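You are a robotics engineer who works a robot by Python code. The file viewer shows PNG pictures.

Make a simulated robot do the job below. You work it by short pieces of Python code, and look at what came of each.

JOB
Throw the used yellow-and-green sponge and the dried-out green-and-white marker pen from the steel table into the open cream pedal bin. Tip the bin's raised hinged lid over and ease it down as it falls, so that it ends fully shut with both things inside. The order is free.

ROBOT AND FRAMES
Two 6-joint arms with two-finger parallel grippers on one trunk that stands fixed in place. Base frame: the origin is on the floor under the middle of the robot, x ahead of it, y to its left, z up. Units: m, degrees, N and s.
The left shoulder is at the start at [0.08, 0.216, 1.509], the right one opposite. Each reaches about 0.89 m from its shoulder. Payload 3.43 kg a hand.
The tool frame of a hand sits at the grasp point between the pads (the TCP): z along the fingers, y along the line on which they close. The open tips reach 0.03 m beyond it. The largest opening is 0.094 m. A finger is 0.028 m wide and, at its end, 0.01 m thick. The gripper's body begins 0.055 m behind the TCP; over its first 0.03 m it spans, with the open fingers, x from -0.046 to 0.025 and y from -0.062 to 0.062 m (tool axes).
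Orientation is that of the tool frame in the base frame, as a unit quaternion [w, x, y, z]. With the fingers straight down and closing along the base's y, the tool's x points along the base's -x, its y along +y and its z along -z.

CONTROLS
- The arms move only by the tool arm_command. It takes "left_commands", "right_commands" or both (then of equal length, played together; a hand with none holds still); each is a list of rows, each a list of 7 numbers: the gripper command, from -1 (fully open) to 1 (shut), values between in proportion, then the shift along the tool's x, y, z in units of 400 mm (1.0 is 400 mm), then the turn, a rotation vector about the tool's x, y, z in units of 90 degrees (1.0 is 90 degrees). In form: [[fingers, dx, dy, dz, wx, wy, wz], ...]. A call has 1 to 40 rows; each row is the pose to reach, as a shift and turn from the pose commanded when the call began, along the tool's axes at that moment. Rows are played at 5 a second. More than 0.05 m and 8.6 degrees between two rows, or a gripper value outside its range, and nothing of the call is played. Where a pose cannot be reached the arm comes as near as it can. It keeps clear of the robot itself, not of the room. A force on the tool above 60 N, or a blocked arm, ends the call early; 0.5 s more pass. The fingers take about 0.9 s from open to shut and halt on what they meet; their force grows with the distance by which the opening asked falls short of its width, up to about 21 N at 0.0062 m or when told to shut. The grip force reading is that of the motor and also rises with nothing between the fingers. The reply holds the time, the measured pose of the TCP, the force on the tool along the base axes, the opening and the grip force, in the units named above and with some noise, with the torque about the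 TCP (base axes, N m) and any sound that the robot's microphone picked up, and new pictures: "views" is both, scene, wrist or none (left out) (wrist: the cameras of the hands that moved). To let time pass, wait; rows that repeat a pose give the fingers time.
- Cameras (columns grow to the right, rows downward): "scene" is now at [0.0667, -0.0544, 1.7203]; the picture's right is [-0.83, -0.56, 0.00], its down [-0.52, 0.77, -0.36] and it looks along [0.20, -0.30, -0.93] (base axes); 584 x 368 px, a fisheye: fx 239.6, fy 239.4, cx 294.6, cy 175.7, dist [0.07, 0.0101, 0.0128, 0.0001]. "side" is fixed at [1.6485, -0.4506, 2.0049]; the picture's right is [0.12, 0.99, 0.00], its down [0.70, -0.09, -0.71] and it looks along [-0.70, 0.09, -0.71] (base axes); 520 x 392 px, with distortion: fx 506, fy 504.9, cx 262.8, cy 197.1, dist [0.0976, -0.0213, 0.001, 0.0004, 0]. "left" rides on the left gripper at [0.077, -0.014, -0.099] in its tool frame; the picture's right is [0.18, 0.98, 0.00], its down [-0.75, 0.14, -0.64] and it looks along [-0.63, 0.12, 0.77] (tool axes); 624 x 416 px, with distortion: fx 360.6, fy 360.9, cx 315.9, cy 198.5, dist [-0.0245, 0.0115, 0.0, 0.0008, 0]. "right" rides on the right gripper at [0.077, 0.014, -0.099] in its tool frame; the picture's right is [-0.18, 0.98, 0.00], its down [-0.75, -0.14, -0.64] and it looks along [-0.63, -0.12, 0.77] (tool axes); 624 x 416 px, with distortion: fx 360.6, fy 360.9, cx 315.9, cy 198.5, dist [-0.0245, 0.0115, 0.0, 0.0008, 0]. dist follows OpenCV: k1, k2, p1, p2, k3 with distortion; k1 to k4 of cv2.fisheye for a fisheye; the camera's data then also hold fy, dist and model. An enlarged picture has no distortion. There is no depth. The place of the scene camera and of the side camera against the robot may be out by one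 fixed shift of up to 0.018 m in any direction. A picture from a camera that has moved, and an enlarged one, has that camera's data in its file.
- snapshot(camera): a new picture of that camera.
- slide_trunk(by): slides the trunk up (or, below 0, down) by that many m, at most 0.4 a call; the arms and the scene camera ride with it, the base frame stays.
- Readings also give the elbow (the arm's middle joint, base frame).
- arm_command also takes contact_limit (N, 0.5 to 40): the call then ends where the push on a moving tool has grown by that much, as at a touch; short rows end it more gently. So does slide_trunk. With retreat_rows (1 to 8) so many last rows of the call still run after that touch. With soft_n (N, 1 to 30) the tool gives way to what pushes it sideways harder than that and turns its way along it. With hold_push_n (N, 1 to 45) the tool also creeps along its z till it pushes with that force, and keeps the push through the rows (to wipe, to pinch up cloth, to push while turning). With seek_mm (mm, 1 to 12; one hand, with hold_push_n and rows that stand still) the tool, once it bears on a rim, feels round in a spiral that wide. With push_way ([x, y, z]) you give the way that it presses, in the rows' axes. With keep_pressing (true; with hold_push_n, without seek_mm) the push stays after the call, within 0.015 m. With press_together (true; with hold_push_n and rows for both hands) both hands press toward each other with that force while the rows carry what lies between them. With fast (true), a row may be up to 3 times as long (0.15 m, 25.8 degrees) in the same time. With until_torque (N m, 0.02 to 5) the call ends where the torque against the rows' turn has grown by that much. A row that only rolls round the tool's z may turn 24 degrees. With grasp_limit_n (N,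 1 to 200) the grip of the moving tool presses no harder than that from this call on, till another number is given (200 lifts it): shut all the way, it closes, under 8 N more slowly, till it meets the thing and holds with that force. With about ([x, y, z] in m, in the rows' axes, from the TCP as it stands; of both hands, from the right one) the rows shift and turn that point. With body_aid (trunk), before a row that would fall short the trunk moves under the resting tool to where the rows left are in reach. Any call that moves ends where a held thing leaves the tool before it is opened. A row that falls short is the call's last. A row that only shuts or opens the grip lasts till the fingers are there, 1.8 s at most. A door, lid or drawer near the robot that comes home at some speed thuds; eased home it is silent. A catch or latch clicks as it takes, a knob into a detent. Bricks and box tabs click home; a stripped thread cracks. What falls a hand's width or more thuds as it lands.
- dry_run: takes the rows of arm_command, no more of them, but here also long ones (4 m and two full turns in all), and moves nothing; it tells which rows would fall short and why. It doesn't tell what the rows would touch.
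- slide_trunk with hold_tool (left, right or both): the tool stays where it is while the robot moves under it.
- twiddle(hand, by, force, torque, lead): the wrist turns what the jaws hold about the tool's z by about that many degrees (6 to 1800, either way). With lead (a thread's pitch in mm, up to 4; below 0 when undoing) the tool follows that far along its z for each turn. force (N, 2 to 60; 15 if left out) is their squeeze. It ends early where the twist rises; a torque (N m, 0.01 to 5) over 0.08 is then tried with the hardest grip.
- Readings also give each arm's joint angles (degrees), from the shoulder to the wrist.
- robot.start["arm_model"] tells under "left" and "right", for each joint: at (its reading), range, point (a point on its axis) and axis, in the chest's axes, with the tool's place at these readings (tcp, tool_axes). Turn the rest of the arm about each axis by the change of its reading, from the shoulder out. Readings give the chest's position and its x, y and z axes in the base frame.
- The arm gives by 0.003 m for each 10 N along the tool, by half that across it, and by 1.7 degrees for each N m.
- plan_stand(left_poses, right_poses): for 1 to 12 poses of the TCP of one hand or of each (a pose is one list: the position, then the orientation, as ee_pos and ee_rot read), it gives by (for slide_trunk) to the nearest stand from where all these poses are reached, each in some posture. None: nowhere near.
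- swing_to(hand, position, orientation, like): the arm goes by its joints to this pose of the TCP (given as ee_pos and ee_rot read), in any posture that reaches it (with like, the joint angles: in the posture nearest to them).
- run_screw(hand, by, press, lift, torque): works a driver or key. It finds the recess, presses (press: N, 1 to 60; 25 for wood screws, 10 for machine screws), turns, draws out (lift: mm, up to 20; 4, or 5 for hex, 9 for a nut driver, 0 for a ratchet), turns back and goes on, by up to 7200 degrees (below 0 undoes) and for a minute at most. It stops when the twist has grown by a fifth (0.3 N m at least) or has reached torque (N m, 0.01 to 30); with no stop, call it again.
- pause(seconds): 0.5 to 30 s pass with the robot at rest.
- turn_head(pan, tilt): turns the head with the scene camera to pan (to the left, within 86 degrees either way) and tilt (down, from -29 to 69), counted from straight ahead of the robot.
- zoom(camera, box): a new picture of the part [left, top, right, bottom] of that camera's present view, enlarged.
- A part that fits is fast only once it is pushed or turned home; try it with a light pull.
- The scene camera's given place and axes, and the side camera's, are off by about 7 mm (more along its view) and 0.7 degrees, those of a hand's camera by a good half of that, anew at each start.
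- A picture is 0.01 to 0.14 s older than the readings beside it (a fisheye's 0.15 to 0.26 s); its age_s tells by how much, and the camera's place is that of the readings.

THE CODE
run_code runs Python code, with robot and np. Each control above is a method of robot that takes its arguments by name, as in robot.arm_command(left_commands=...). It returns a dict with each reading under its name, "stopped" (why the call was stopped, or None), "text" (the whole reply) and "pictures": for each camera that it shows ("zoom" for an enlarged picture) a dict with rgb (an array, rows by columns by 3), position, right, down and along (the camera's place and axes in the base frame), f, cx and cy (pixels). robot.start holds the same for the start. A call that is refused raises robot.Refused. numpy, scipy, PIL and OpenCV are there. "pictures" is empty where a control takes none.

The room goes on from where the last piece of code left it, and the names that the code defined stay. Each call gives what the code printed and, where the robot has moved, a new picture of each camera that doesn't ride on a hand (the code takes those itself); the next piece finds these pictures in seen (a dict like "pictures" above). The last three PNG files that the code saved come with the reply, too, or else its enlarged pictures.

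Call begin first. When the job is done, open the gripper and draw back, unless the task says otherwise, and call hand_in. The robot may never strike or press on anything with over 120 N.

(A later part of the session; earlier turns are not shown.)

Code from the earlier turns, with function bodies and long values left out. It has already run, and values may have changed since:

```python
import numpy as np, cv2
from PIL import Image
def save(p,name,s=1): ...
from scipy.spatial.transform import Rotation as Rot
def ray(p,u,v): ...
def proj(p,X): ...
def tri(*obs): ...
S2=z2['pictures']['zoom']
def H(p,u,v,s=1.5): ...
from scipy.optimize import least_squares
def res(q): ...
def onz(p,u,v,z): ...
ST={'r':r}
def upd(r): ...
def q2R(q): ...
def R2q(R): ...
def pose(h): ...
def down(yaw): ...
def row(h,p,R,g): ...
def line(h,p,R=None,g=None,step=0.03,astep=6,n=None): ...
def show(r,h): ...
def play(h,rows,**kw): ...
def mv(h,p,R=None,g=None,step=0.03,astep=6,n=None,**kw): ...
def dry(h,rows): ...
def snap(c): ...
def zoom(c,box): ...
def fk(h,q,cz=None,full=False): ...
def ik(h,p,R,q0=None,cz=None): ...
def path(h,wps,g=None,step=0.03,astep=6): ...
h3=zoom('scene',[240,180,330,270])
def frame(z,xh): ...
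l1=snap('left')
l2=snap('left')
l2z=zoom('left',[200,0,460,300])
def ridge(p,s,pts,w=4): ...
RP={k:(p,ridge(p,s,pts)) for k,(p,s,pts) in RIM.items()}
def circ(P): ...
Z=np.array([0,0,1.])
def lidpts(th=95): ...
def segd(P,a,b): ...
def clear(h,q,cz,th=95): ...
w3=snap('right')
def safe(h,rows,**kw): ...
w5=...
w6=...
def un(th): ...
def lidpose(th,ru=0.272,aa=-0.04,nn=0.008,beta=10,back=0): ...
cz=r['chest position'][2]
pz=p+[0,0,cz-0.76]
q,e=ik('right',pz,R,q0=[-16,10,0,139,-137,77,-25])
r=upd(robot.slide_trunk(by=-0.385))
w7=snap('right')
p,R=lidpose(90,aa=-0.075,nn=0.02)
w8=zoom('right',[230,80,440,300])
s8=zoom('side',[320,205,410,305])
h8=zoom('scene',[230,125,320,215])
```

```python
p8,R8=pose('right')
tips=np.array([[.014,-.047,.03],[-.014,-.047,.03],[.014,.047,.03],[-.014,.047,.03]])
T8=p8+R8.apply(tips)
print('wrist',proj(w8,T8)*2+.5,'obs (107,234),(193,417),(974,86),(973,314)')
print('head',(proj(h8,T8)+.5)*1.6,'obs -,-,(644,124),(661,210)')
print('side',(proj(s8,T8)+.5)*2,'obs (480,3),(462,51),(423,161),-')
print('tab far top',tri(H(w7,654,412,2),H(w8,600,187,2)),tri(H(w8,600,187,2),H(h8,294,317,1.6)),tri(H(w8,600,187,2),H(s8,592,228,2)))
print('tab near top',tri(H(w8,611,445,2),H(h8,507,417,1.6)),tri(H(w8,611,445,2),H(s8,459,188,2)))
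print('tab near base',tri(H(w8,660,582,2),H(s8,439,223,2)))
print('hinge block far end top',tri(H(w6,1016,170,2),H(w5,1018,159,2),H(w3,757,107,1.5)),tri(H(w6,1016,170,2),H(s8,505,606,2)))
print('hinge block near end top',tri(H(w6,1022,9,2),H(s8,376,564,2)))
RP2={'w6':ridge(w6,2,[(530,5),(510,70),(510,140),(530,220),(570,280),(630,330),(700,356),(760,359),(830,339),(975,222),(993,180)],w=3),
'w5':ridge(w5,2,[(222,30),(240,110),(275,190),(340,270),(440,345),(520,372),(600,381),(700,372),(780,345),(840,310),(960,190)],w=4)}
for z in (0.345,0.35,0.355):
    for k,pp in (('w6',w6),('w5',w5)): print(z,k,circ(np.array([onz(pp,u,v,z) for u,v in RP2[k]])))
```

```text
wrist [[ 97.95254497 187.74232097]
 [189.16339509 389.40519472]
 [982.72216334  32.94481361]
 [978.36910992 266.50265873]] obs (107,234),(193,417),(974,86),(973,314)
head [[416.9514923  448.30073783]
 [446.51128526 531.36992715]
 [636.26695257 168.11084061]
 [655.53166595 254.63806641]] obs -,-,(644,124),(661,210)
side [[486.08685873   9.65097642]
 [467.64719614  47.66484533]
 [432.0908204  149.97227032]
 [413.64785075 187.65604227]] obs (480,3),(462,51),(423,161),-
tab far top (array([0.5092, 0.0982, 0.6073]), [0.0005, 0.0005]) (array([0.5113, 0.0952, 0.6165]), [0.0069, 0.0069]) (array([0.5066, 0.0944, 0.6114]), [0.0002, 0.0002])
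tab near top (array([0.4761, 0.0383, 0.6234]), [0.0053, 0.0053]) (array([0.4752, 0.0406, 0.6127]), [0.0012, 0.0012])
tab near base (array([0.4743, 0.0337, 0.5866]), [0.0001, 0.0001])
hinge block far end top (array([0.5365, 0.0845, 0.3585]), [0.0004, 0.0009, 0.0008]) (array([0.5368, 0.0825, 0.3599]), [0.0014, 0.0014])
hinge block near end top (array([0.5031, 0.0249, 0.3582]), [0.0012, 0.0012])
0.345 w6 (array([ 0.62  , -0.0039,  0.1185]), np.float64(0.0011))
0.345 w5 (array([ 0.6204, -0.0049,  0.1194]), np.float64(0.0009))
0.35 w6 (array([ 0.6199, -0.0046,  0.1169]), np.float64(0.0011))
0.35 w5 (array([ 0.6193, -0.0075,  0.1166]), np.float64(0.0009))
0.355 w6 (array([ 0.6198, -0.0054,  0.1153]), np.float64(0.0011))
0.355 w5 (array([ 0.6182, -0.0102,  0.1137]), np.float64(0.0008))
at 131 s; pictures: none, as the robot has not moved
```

```python
def corr(p,d):
    M=np.stack([p['right'],p['down'],p['along']],1);M2=M@Rot.from_rotvec(d[3:]).as_matrix()
    q=dict(p);q['position']=p['position']+M@d[:3];q['right'],q['down'],q['along']=M2.T;return q
def loc(p,u,v):
    o,d=ray(p,u,v);M=np.stack([p['right'],p['down'],p['along']],1);return M.T@d
CAM={'w5':(w5,0),'w6':(w6,0),'w7':(w7,0),'w8':(w8,0),'w3':(w3,0),'l1':(l1,1),'l2':(l2,1),'l2z':(l2z,1),'s8':(s8,2),'S2':(S2,2),'h8':(h8,3),'h3':(h3,3)}
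def L(k,u,v,s): return loc(*H(CAM[k][0],u,v,s))
Tl=np.array([0.6338,0.2307,0.7409])+q2R([0.022,0.854,0.52,-0.011]).apply(tips)
known=[('w8',L('w8',*uv,2),T8[i]) for i,uv in enumerate([(107,234),(193,417),(974,86),(973,314)])]
known+=[('l2',L('l2',*uv,2),Tl[i]) for i,uv in enumerate([(358,177),(366,308),(890,267),(838,378)])]
known+=[('h8',L('h8',644,124,1.6),T8[2]),('h8',L('h8',661,210,1.6),T8[3]),('s8',L('s8',480,3,2),T8[0]),('s8',L('s8',462,51,2),T8[1]),('s8',L('s8',423,161,2),T8[2])]
PTS={'tabfar':[('w7',654,412,2),('w8',600,187,2),('h8',294,317,1.6),('s8',592,228,2),('l2z',318,662,2),('h3',276,268,1.5)],
'tabnear':[('w8',611,445,2),('h8',507,417,1.6),('s8',459,188,2),('l2z',307,774,2),('h3',420,346,1.5)],
'tabnearbase':[('w8',660,582,2),('s8',439,223,2)],
'tabfarbase':[('l2z',340,600,2),('s8',598,271,2)],
'hfar':[('w6',1016,170,2),('w5',1018,159,2),('w3',757,107,1.5),('s8',505,606,2),('l2z',465,290,2)],
'hnear':[('w6',1022,9,2),('s8',376,564,2),('l2z',450,396,2)]}
PO=[(i,k,L(k,u,v,s)) for i,(nm,ob) in enumerate(PTS.items()) for k,u,v,s in ob]
RO=[(k,np.array([loc(CAM[k][0],u,v) for u,v in P])) for k,P in [('w6',RP2['w6']),('w5',RP2['w5']),('l2z',RP['l2z'][1]),('l1',RP['l1'][1]),('S2',RP['S2'][1]),('h3',RP['h3'][1])]]
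LO=[('s8',np.array([L('s8',u,v,2) for u,v in [(231,358),(245,305),(290,258),(350,236),(420,233),(500,247),(580,276),(650,325),(700,385),(728,450),(728,510),(690,570),(620,601),(550,609),(340,545),(290,497),(250,430)]])),
('w8',np.array([L('w8',u,v,2) for u,v in [(690,245),(715,330),(740,440),(765,570),(787,697),(663,240),(668,380),(683,530),(705,705)]])),
('l2z',np.array([L('l2z',u,v,2) for u,v in [(463,215),(450,330),(427,450),(400,580),(370,685)]]))]
def OM(k,D):
    c=corr(CAM[k][0],D[CAM[k][1]]);return c['position'],np.stack([c['right'],c['down'],c['along']],1)
tt=np.linspace(0,2*np.pi,1440)
def circres(o,dirs,c,e1,e2,r):
    P=c+r*(np.outer(np.cos(tt),e1)+np.outer(np.sin(tt),e2))-o;Pn=P/np.linalg.norm(P,axis=1)[:,None]
    out=[]
    for d in dirs:
        i=np.argmax(Pn@d);t=-np.sin(tt[i])*e1+np.cos(tt[i])*e2;n=np.cross(d,t);n/=np.linalg.norm(n);out.append(n@P[i])
    return out
def resid(x):
    D=x[:24].reshape(4,6);X=x[24:42].reshape(6,3);rim=x[42:46];lid=x[46:52];out=[]
    cams={k:OM(k,D) for k in CAM}
    for i,(st,sr) in enumerate([(.003,.006),(.003,.006),(.010,.010),(.010,.010)]): out+=list(D[i,:3]/st)+list(D[i,3:]/sr)
    for k,l,P in known:
        o,M=cams[k];out+=list(np.cross(P-o,M@l)/0.001)
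    for i,k,l in PO:
        o,M=cams[k];out+=list(np.cross(X[i]-o,M@l)/0.0015)
    for k,ls in RO:
        o,M=cams[k];out+=list(np.array(circres(o,ls@M.T,rim[:3],np.array([1.,0,0]),np.array([0,1.,0]),rim[3]))/0.002)
    f=np.array([np.cos(lid[3]),np.sin(lid[3]),0]);a=np.cross(Z,f);u=np.cos(lid[4])*f+np.sin(lid[4])*Z
    for k,ls in LO:
        o,M=cams[k];out+=list(np.array(circres(o,ls@M.T,lid[:3],u,a,lid[5]))/0.0015)
    return np.array(out)
x0=np.r_[np.zeros(24),[.508,.096,.615,.475,.04,.615,.474,.034,.59,.51,.1,.59,.5365,.0845,.3585,.503,.025,.358],[.619,-.004,.347,.119],[.508,.06,.475,np.radians(-30),np.radians(95),.124]]
sol=least_squares(resid,x0,x_scale=0.01,loss='soft_l1',diff_step=None);x=sol.x
np.set_printoptions(precision=4,suppress=True,linewidth=160)
DC=x[:24].reshape(4,6);print(DC);print(dict(zip(PTS,x[24:42].reshape(6,3).round(4).tolist())));print('rim',x[42:46]);print('lid',x[46:49],np.degrees(x[49:51]),x[51]);print('rms',np.sqrt(np.mean(sol.fun**2)),np.abs(sol.fun).max())
```

```text
[[ 0.0006 -0.0045 -0.003  -0.0039 -0.0037 -0.0001]
 [ 0.0013 -0.0025  0.0128  0.0006 -0.0013  0.0084]
 [ 0.0141 -0.0067  0.0089 -0.0016 -0.005   0.0077]
 [-0.0072  0.0119  0.0086  0.005   0.0103 -0.002 ]]
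{'tabfar': [0.5083, 0.0964, 0.6146], 'tabnear': [0.476, 0.0419, 0.6149], 'tabnearbase': [0.4755, 0.0348, 0.5905], 'tabfarbase': [0.514, 0.1, 0.5915], 'hfar': [0.534, 0.0819, 0.3571], 'hnear': [0.5013, 0.0239, 0.3578]}
rim [ 0.6184 -0.0076  0.3442  0.1193]
lid [0.5057 0.0591 0.4714] [-30.9682  94.1004] 0.12340465722698987
rms 0.6524496103577903 4.263765871341205
at 131 s; pictures: none, as the robot has not moved
```

```python
yw=np.radians(-30.5);F=np.array([np.cos(yw),np.sin(yw),0]);A=np.cross(Z,F)
C=np.array([0.6184,-0.0076,0.3475]);HG=C-0.1232*F+[0,0,0.001]
def tolid(P,th):
    u,n=un(th);d=np.atleast_2d(P)-HG;return np.stack([d@u,d@A,d@n],1)
print(tolid(x[24:42].reshape(6,3),94.1),tolid(x[46:49],94.1))
LP=dict(ru=0.271,aa=-0.028,nn=0.006,beta=7)
for cz in (0.70,0.72):
    q=np.array(ST['r']['right_joint angles'])
    for th in (94,60,30,10,0,-3):
        p,R=lidpose(th,**LP);q,e=ik('right',p,R,q0=q,cz=cz);print(cz,th,q,e)
p,R=lidpose(94,**{**LP,'ru':0.31});p2,R2=lidpose(94,**{**LP,'ru':0.278})
safe('right',path('right',[(p,R),(p2,R2)],g=-0.3,step=0.008,astep=2),contact_limit=3)
w9=zoom('right',[230,80,440,300]);save(w9,'a.png',2)
s9=zoom('side',[320,205,410,305]);save(s9,'b.png',2)
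```

```text
[[ 0.2671  0.0337  0.0053]
 [ 0.2675 -0.0296  0.0055]
 [ 0.2429 -0.036   0.0041]
 [ 0.2439  0.0397  0.004 ]
 [ 0.0082  0.0343 -0.0057]
 [ 0.0088 -0.0323 -0.0069]] [[ 0.1231  0.0003 -0.0011]]
0.7 94 [ -16.2   17.6    0.   139.3 -136.8   80.   -19.8] 0.0
0.7 60 [   0.2   27.2    0.   111.1 -114.5   77.4   -7.2] 0.0
0.7 30 [   6.2   32.9    0.    79.4 -100.4   74.5   -5.6] 0.0
0.7 10 [  7.7  37.8   0.   53.3 -91.6  74.1  -8.4] 0.0
0.7 0 [  7.9  42.6   0.   35.1 -86.6  74.8 -12.8] 0.0
0.7 -3 [  7.9  45.4   0.   26.6 -84.7  75.3 -15.7] 0.0
0.72 94 [ -16.2   14.2    0.   138.5 -136.2   77.   -22.7] 0.0
0.72 60 [   0.2   25.2    0.   110.1 -113.9   76.1  -10.1] 0.0
0.72 30 [  6.2  32.    0.   77.1 -99.6  74.   -8.8] 0.0
0.72 10 [  7.7  38.5   0.   48.5 -90.4  74.1 -12.7] 0.0
0.72 0 [  7.9  46.9   0.   22.7 -84.5  75.4 -21.1] 0.0
0.72 -3 [  7.8  50.6   0.   12.5 -82.5  75.4 -24.9] 0.004
right t 134.9 stop None pos [0.4767, 0.0432, 0.6247] rot [-0.305, 0.637, 0.392, 0.589] F [0.2, 0.2, -0.4] w 0.0617 gf 0.0 J [-16.1, -2.5, 0.0, 127.0, -127.2, 57.8, -45.7] elb [0.0991, -0.2093, 0.5011] chest 0.8652
   >> right joints allow a turn about the tool's z of: [210.0, -120.0]
at 135 s; pictures: scene, side, a.png, b.png
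```

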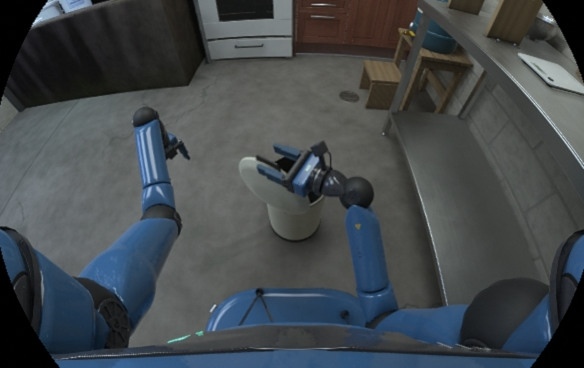

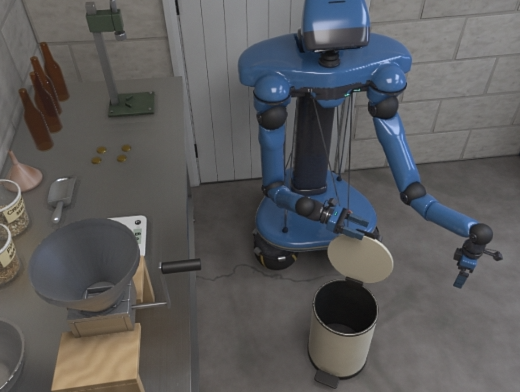

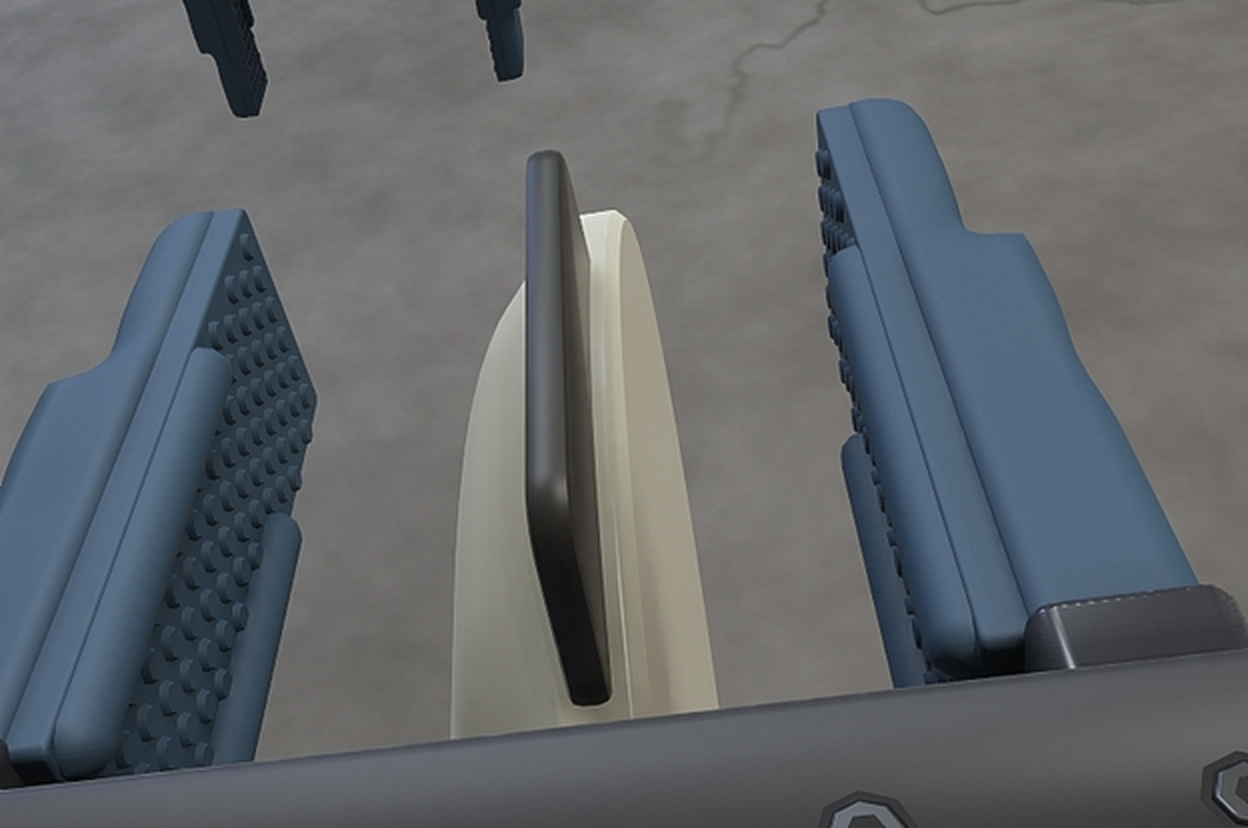

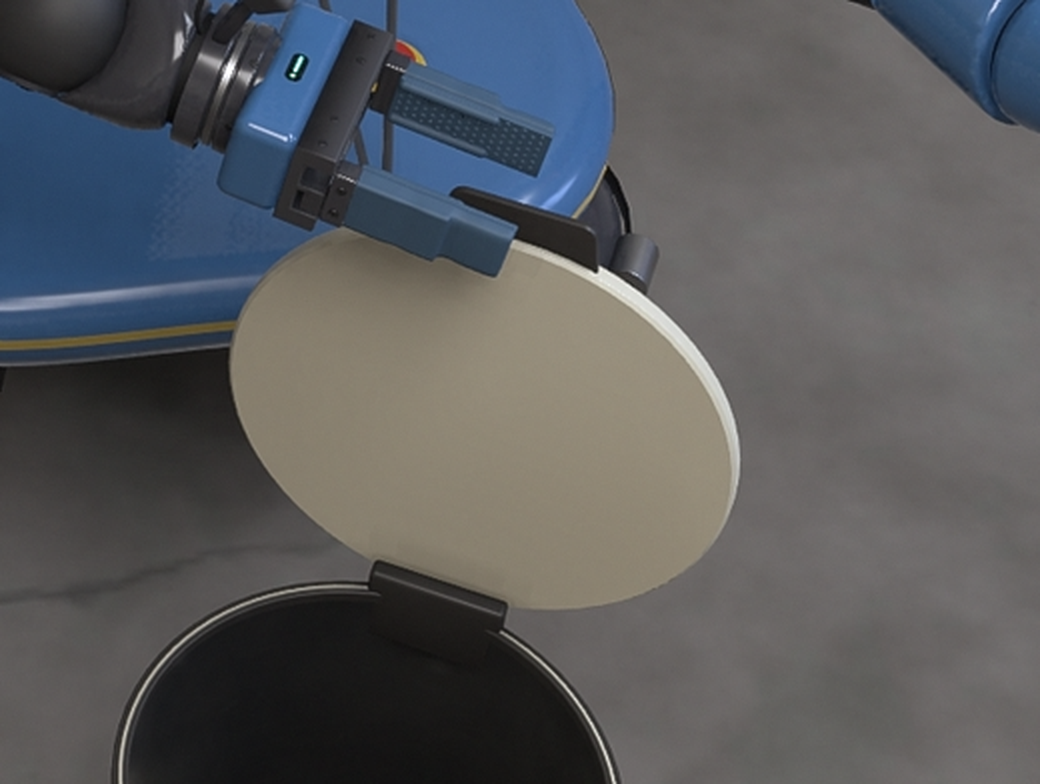

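```python
from PIL import ImageDraw
def lidmodel(th):
    u,n=un(th);t=np.linspace(0,2*np.pi,200)
    W=lambda U,Aa,N:HG+np.outer(U,u)+np.outer(Aa,A)+np.outer(N,n)
    disc=W(0.1231+0.1234*np.cos(t),0.1234*np.sin(t),np.full(200,-0.0011))
    tab=W([.243,.2673,.2673,.243],[-.034,-.0296,.0337,.038],[.0054]*4)
    rim=np.array([0.6184,-0.0076,0.3442])+0.1193*(np.outer(np.cos(t),F)+np.outer(np.sin(t),A))
    return disc,tab,rim
def overlay(p,ci,th,name,s=2):
    c=corr(p,DC[ci]);im=Image.fromarray(p['rgb']);im=im.resize((int(im.width*s),int(im.height*s)),Image.LANCZOS);d=ImageDraw.Draw(im)
    for P,col in zip(lidmodel(th),('red','lime','cyan')):
        ok=(P-c['position'])@c['along']>0.02
        U=(proj(c,P)+.5)*s-.5
        for i in range(len(P)-1):
            if ok[i] and ok[i+1]: d.line([tuple(U[i]),tuple(U[i+1])],fill=col,width=1)
    im.save(name)
overlay(w9,0,94.1,'a.png')
r=upd(robot.slide_trunk(by=0.705-ST['r']['chest position'][2],hold_tool='right'));show(r,'right');show(r,'left')
print(tolid(pose('right')[0],94.1))
dry('right',[row('right',*lidpose(th,**LP),0.74) for th in np.linspace(94,-3,34)])
w10=zoom('right',[230,80,440,300]);overlay(w10,0,94.1,'b.png')
```

```text
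right t 137.9 stop None pos [0.4769, 0.0428, 0.6263] rot [-0.305, 0.637, 0.392, 0.59] F [-0.1, 0.3, -0.2] w 0.0617 gf 0.1 J [-16.1, 18.0, 0.0, 139.3, -136.8, 80.2, -19.7] elb [0.221, -0.1746, 0.3749] chest 0.7063
left t 137.9 stop None pos [0.5982, 0.4184, 0.3071] rot [0.023, 0.865, 0.501, -0.011] F [-1.0, 0.1, 0.2] w 0.0939 gf 0.0 J [22.4, 37.2, 0.0, 72.6, 3.0, -110.7, -141.3] elb [0.3073, 0.3113, 0.4393] chest 0.7063
[[ 0.2788 -0.0284  0.0044]]
every row is in reach
at 138 s; pictures: scene, side, a.png, b.png
```

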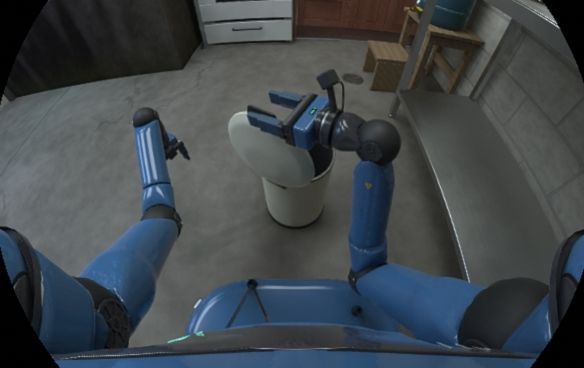

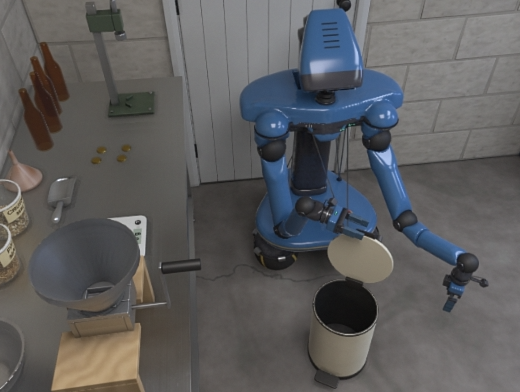

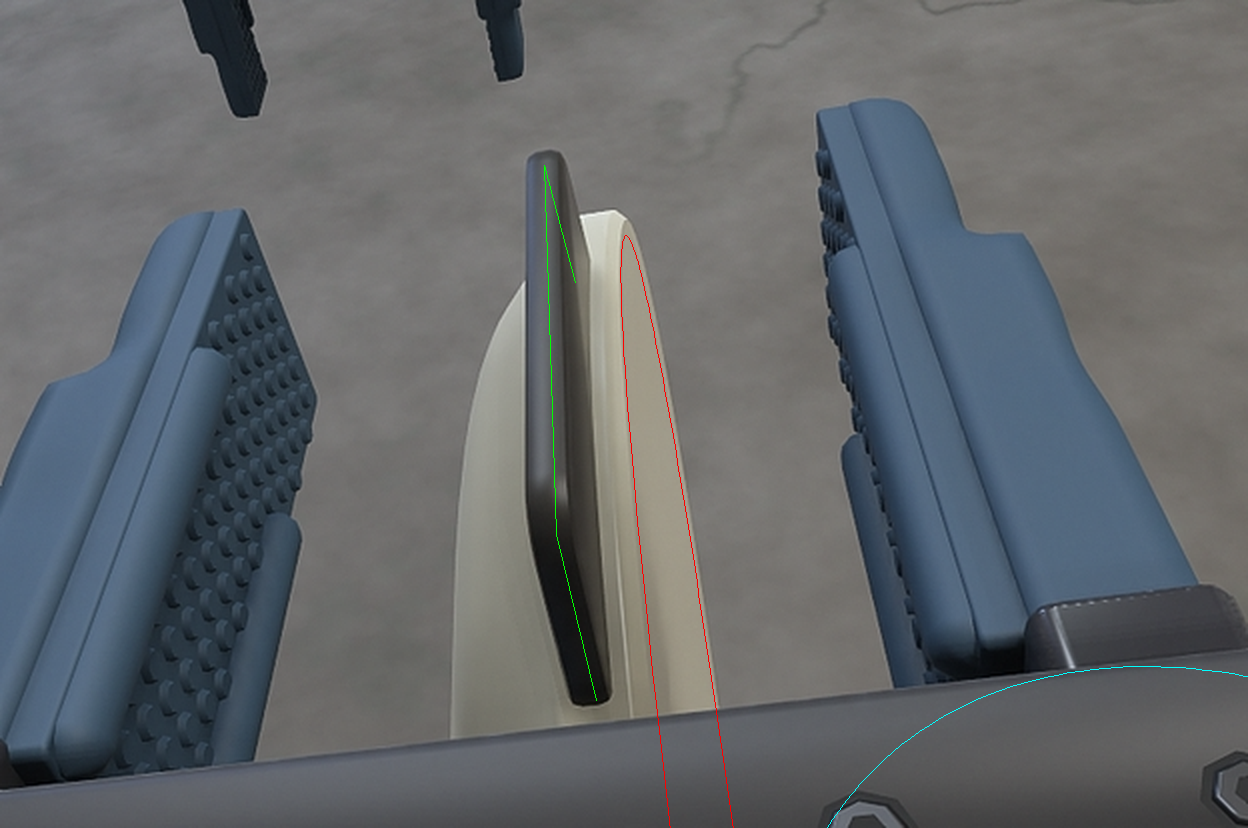

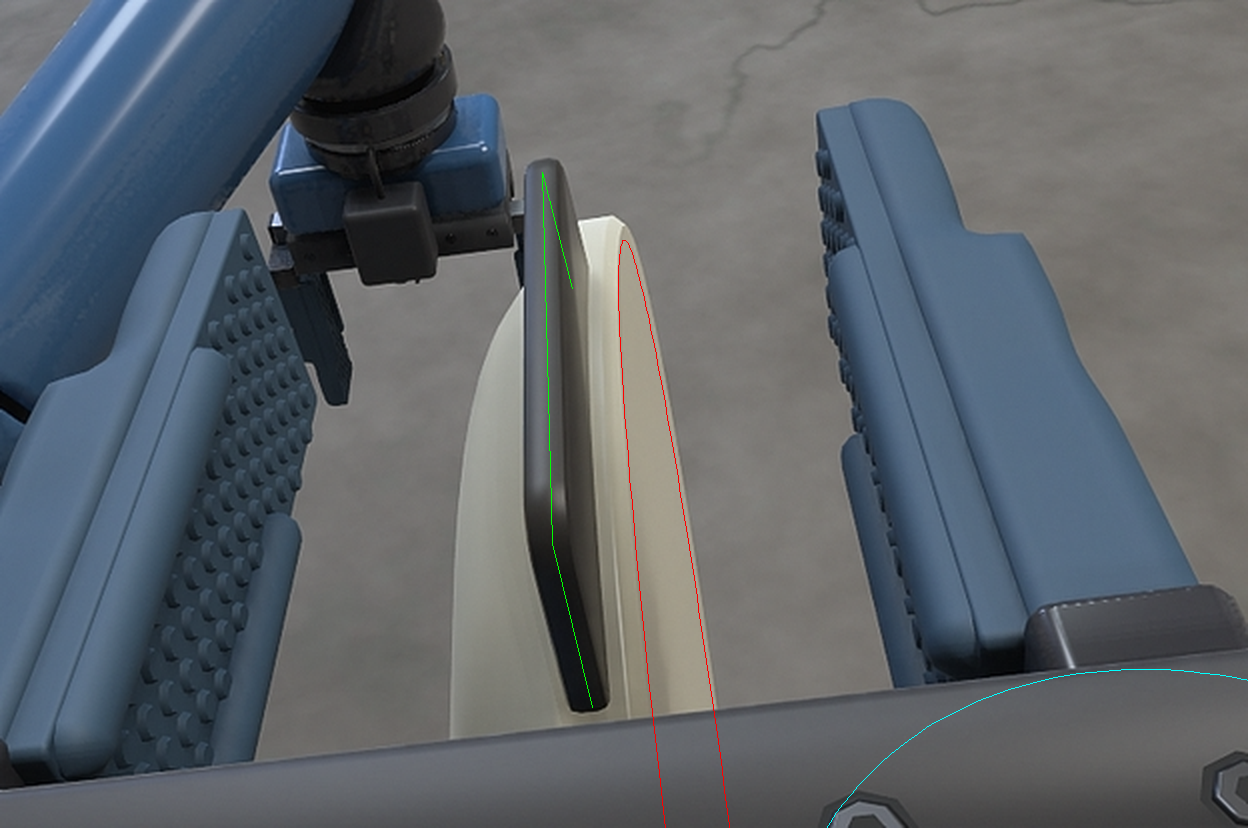

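```python
LP=dict(ru=0.273,aa=-0.028,nn=0.006,beta=7)
p,R=lidpose(94.1,**LP)
gw=lambda w:1-2*w/0.094
rows=line('right',p,R,g=gw(0.035),n=3)+[row('right',p,R,gw(w)) for w in (0.025,0.018,0.011,0.011,0.011)]
r=play('right',rows);print(tolid(pose('right')[0],94.1))
w11=zoom('right',[230,80,440,300]);overlay(w11,0,94.1,'a.png')
h11=zoom('scene',[225,85,305,165]);overlay(h11,3,94.1,'b.png',1.6)
s11=zoom('side',[325,200,405,280]);overlay(s11,2,94.1,'c.png',2)
```

```text
right t 141.8 stop None pos [0.4771, 0.0442, 0.6203] rot [-0.303, 0.639, 0.392, 0.588] F [0.1, 0.6, 0.4] w 0.0116 gf 0.0 J [-16.3, 17.0, 0.0, 139.2, -137.0, 79.5, -20.4] elb [0.2152, -0.1748, 0.3717] chest 0.7063
   >> right joints allow a turn about the tool's z of: [190.0, -150.0]
[[ 0.2729 -0.0271  0.0053]]
at 142 s; pictures: scene, side, a.png, b.png, c.png
```

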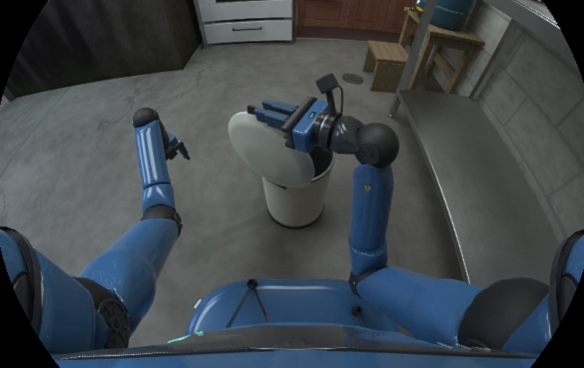

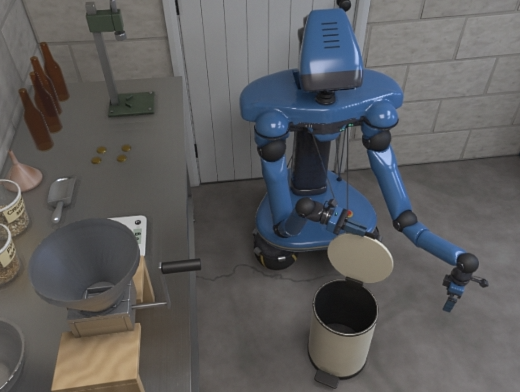

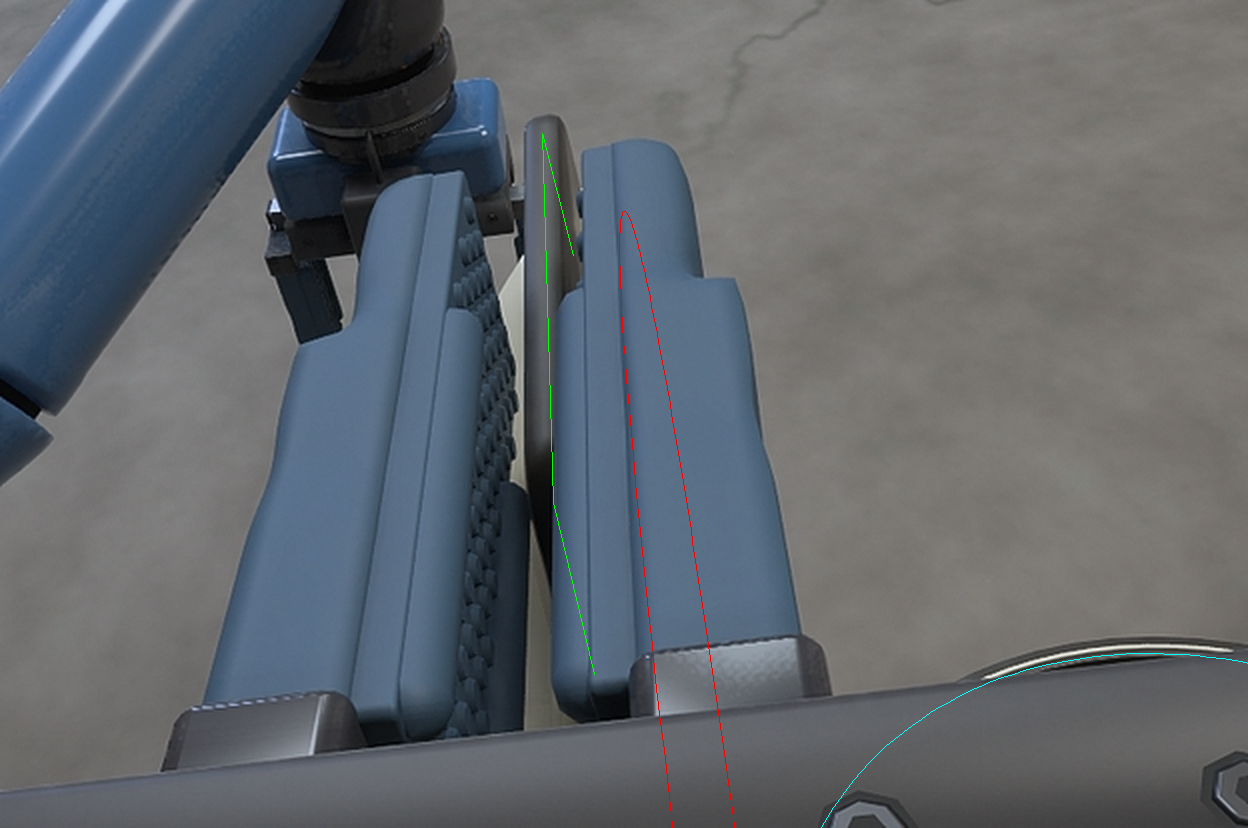

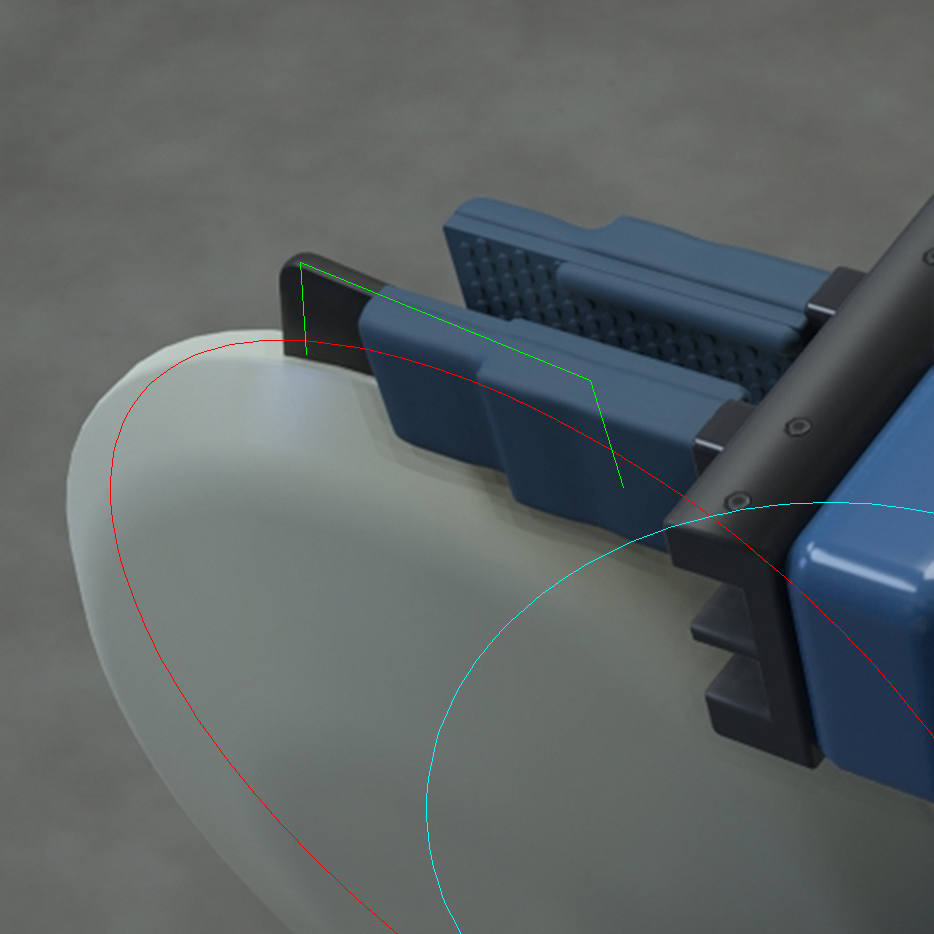

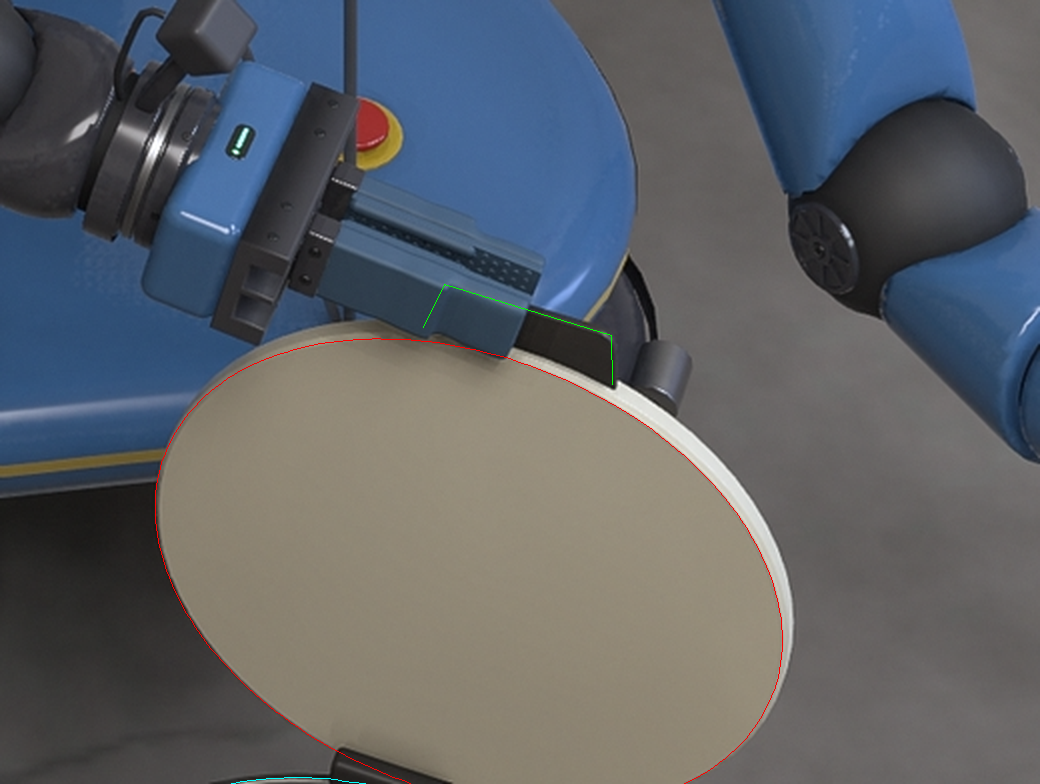

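```python
def arc(t0,t1,step=2.0,w=0.011,**kw):
    n=int(np.ceil(abs(t1-t0)/step));return [row('right',*lidpose(th,**LP),gw(w)) for th in np.linspace(t0,t1,n+1)[1:]]
def look(th,sbox=[305,200,405,320]):
    global wl,sl,hl
    print('tcp in lid frame',tolid(pose('right')[0],th))
    wl=zoom('right',[230,80,440,300]);overlay(wl,0,th,'a.png')
    sl=zoom('side',sbox);overlay(sl,2,th,'b.png',2)
    sc=seen['scene'];c=proj(corr(sc,DC[3]),pose('right')[0])[0]
    hl=zoom('scene',[int(c[0]-45),int(c[1]-35),int(c[0]+45),int(c[1]+55)]);overlay(hl,3,th,'c.png',1.4)
r=play('right',arc(94.1,78,1.5),contact_limit=5)
look(78)
```

```text
right t 145.2 stop None pos [0.5402, 0.0046, 0.6169] rot [-0.396, 0.68, 0.31, 0.533] F [-0.5, 0.1, -0.5] w 0.0116 gf 0.0 J [-6.6, 22.4, 0.0, 127.4, -124.6, 79.2, -12.6] elb [0.247, -0.1969, 0.3844] chest 0.7063
   >> right joints allow a turn about the tool's z of: [180.0, -160.0]
tcp in lid frame [[ 0.2729 -0.0292  0.0073]]
at 145 s; pictures: scene, side, a.png, b.png, c.png
```

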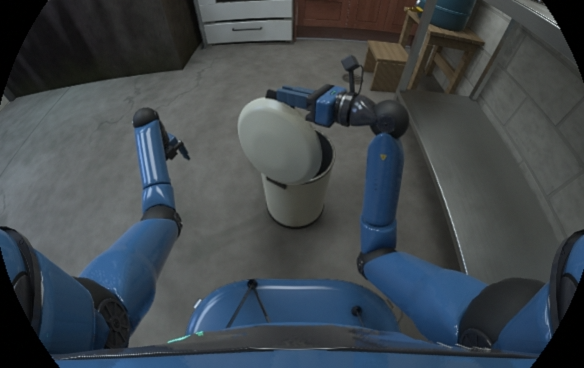

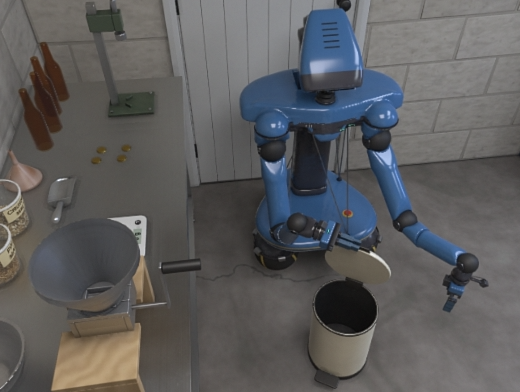

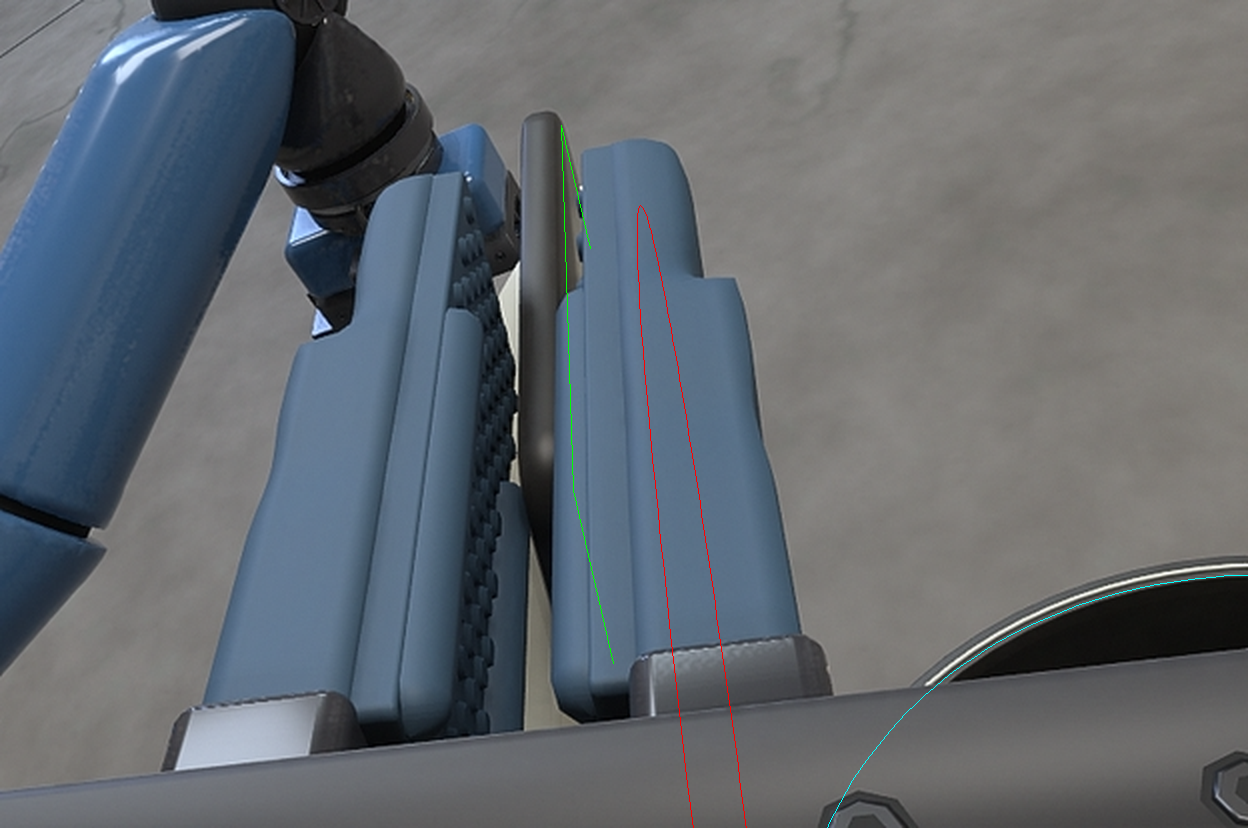

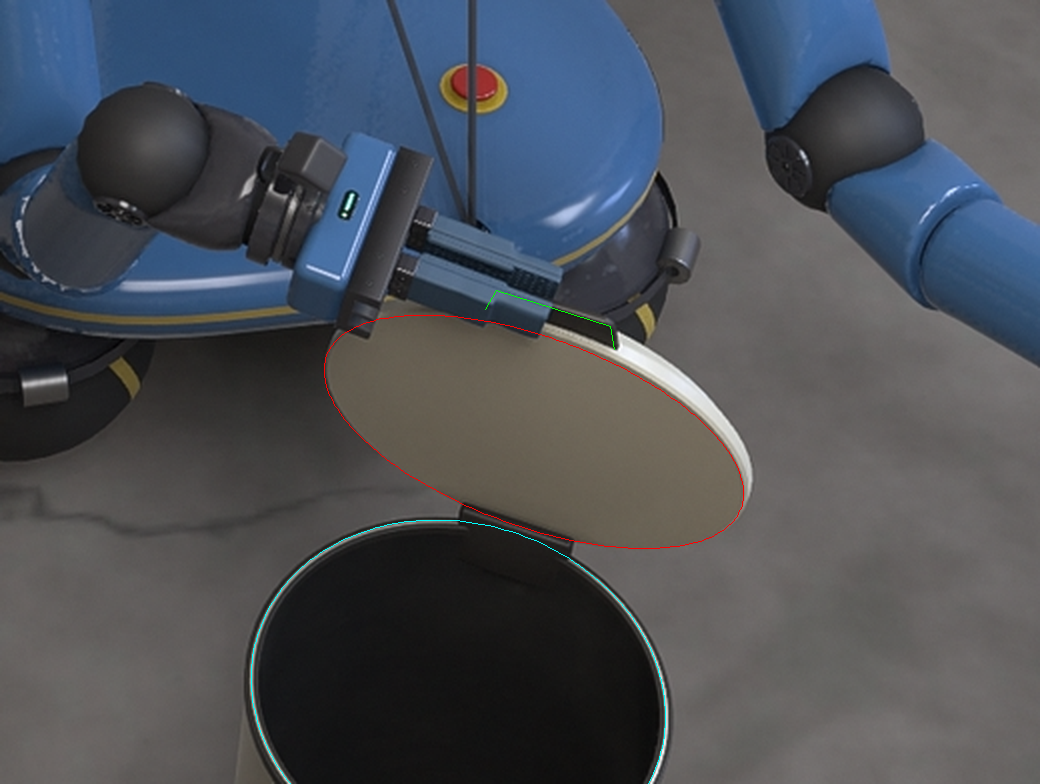

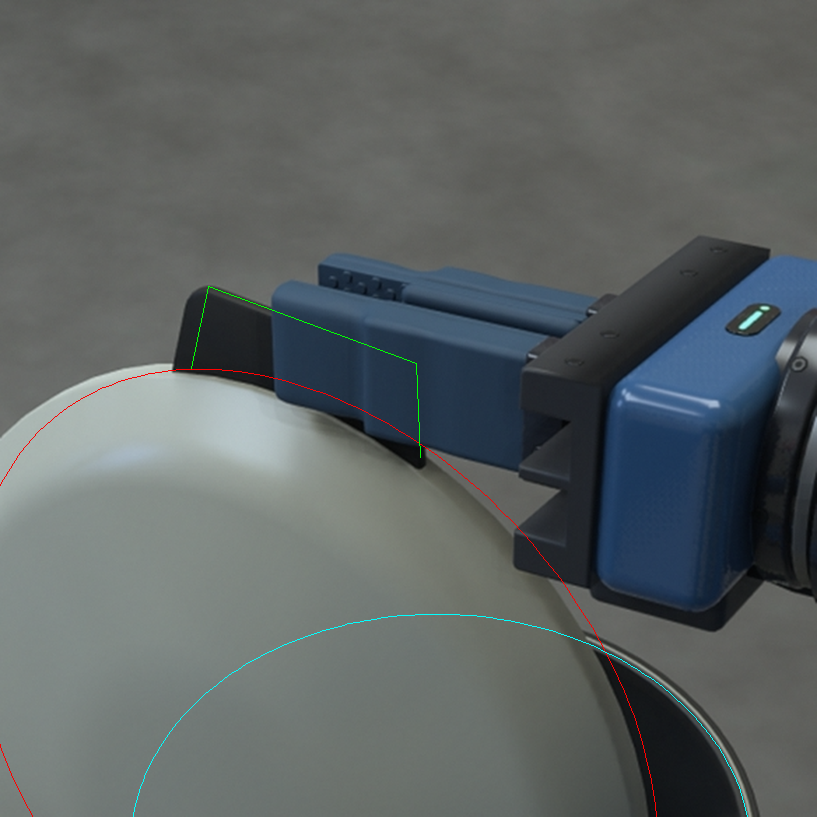

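```python
r=play('right',arc(78,48,1.5),contact_limit=5)
look(48,[300,215,400,335])
```

```text
right t 151.3 stop None pos [0.6519, -0.0594, 0.5535] rot [-0.54, 0.726, 0.138, 0.404] F [-0.6, -0.3, -1.0] w 0.0115 gf 0.6 J [3.3, 29.2, 0.0, 98.6, -108.6, 75.6, -6.4] elb [0.2892, -0.2263, 0.4091] chest 0.7063
   >> right joints allow a turn about the tool's z of: [170.0, -160.0]
tcp in lid frame [[ 0.2717 -0.0276  0.0046]]
at 151 s; pictures: scene, side, a.png, b.png, c.png
```

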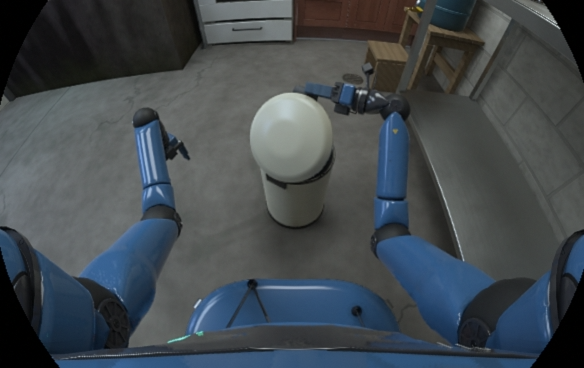

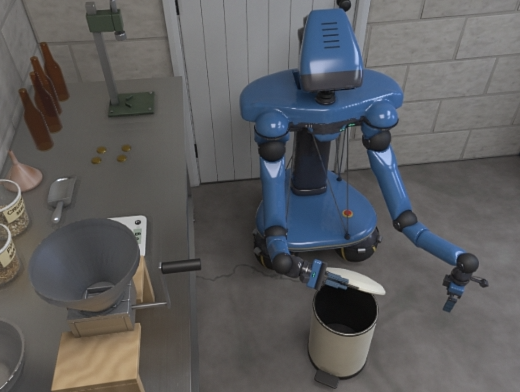

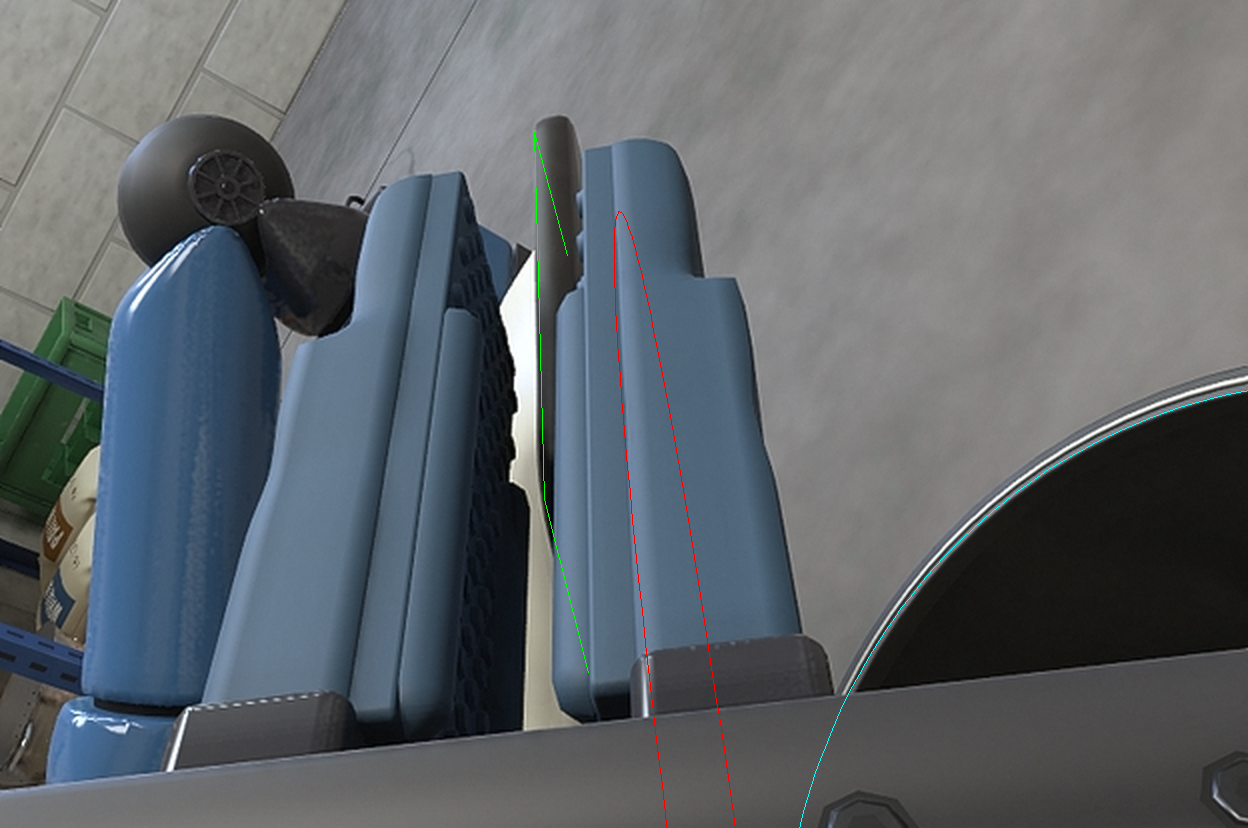

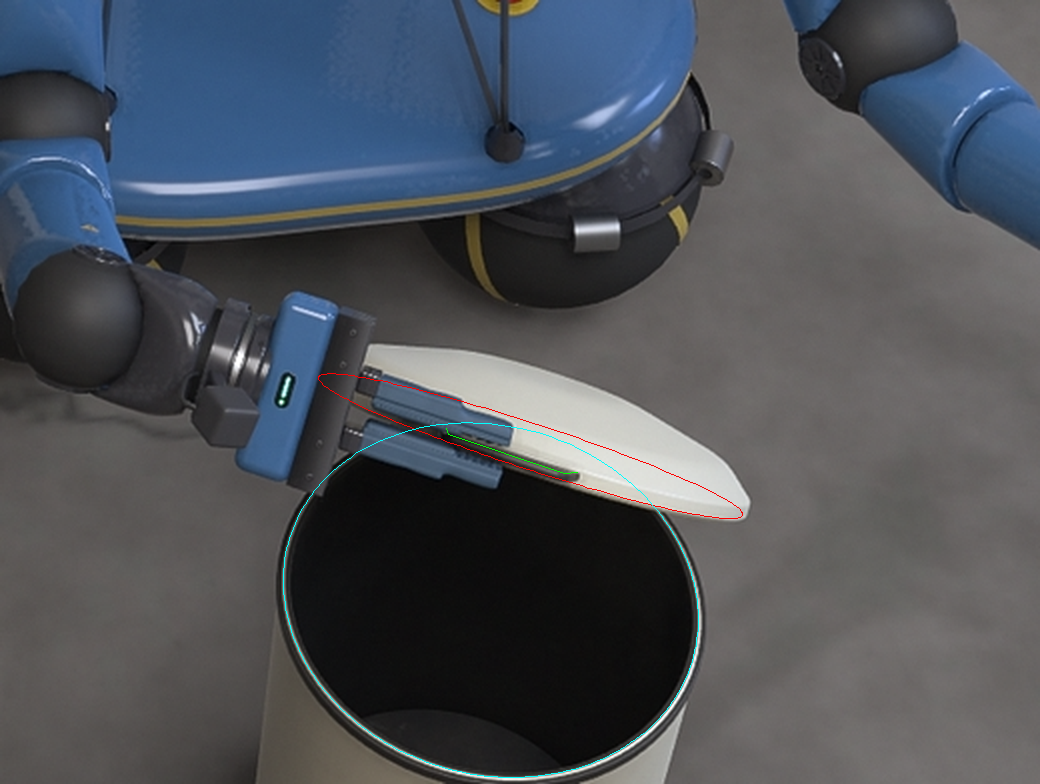

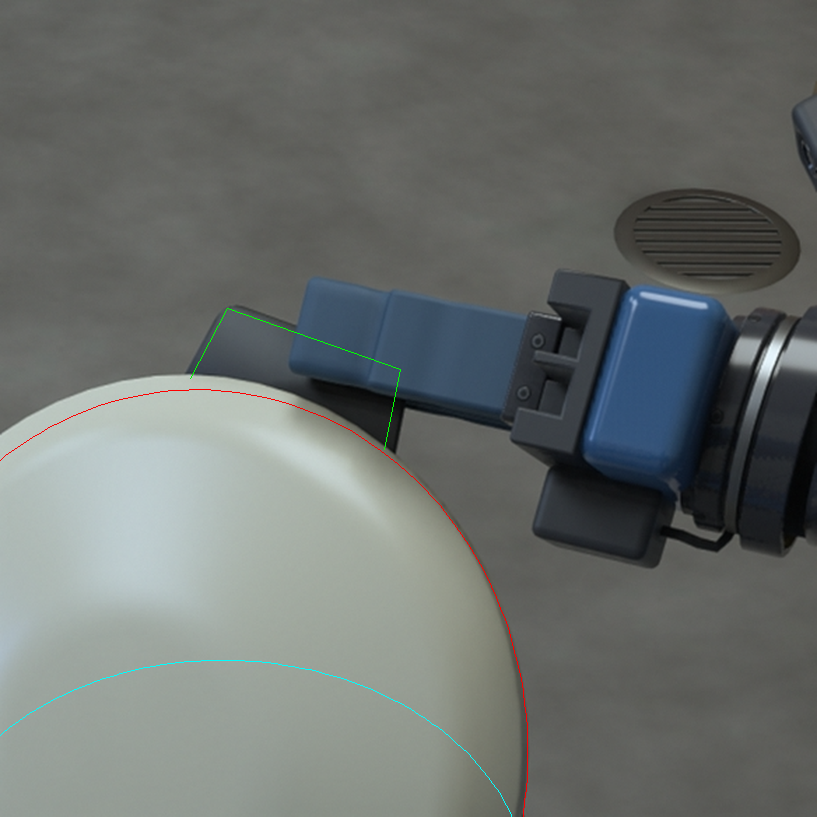

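```python
r=play('right',arc(48,15,1.5),contact_limit=5)
look(15,[290,255,390,365])
```

```text
right t 158.5 stop None pos [0.7236, -0.1028, 0.4258] rot [-0.656, 0.717, -0.057, 0.229] F [0.2, -0.7, -0.7] w 0.0117 gf 0.6 J [7.5, 36.7, 0.0, 59.1, -93.7, 74.0, -8.2] elb [0.3275, -0.2471, 0.4366] chest 0.7063
   >> right joints allow a turn about the tool's z of: [180.0, -160.0]
tcp in lid frame [[ 0.2732 -0.0286  0.0068]]
at 159 s; pictures: scene, side, a.png, b.png, c.png
```

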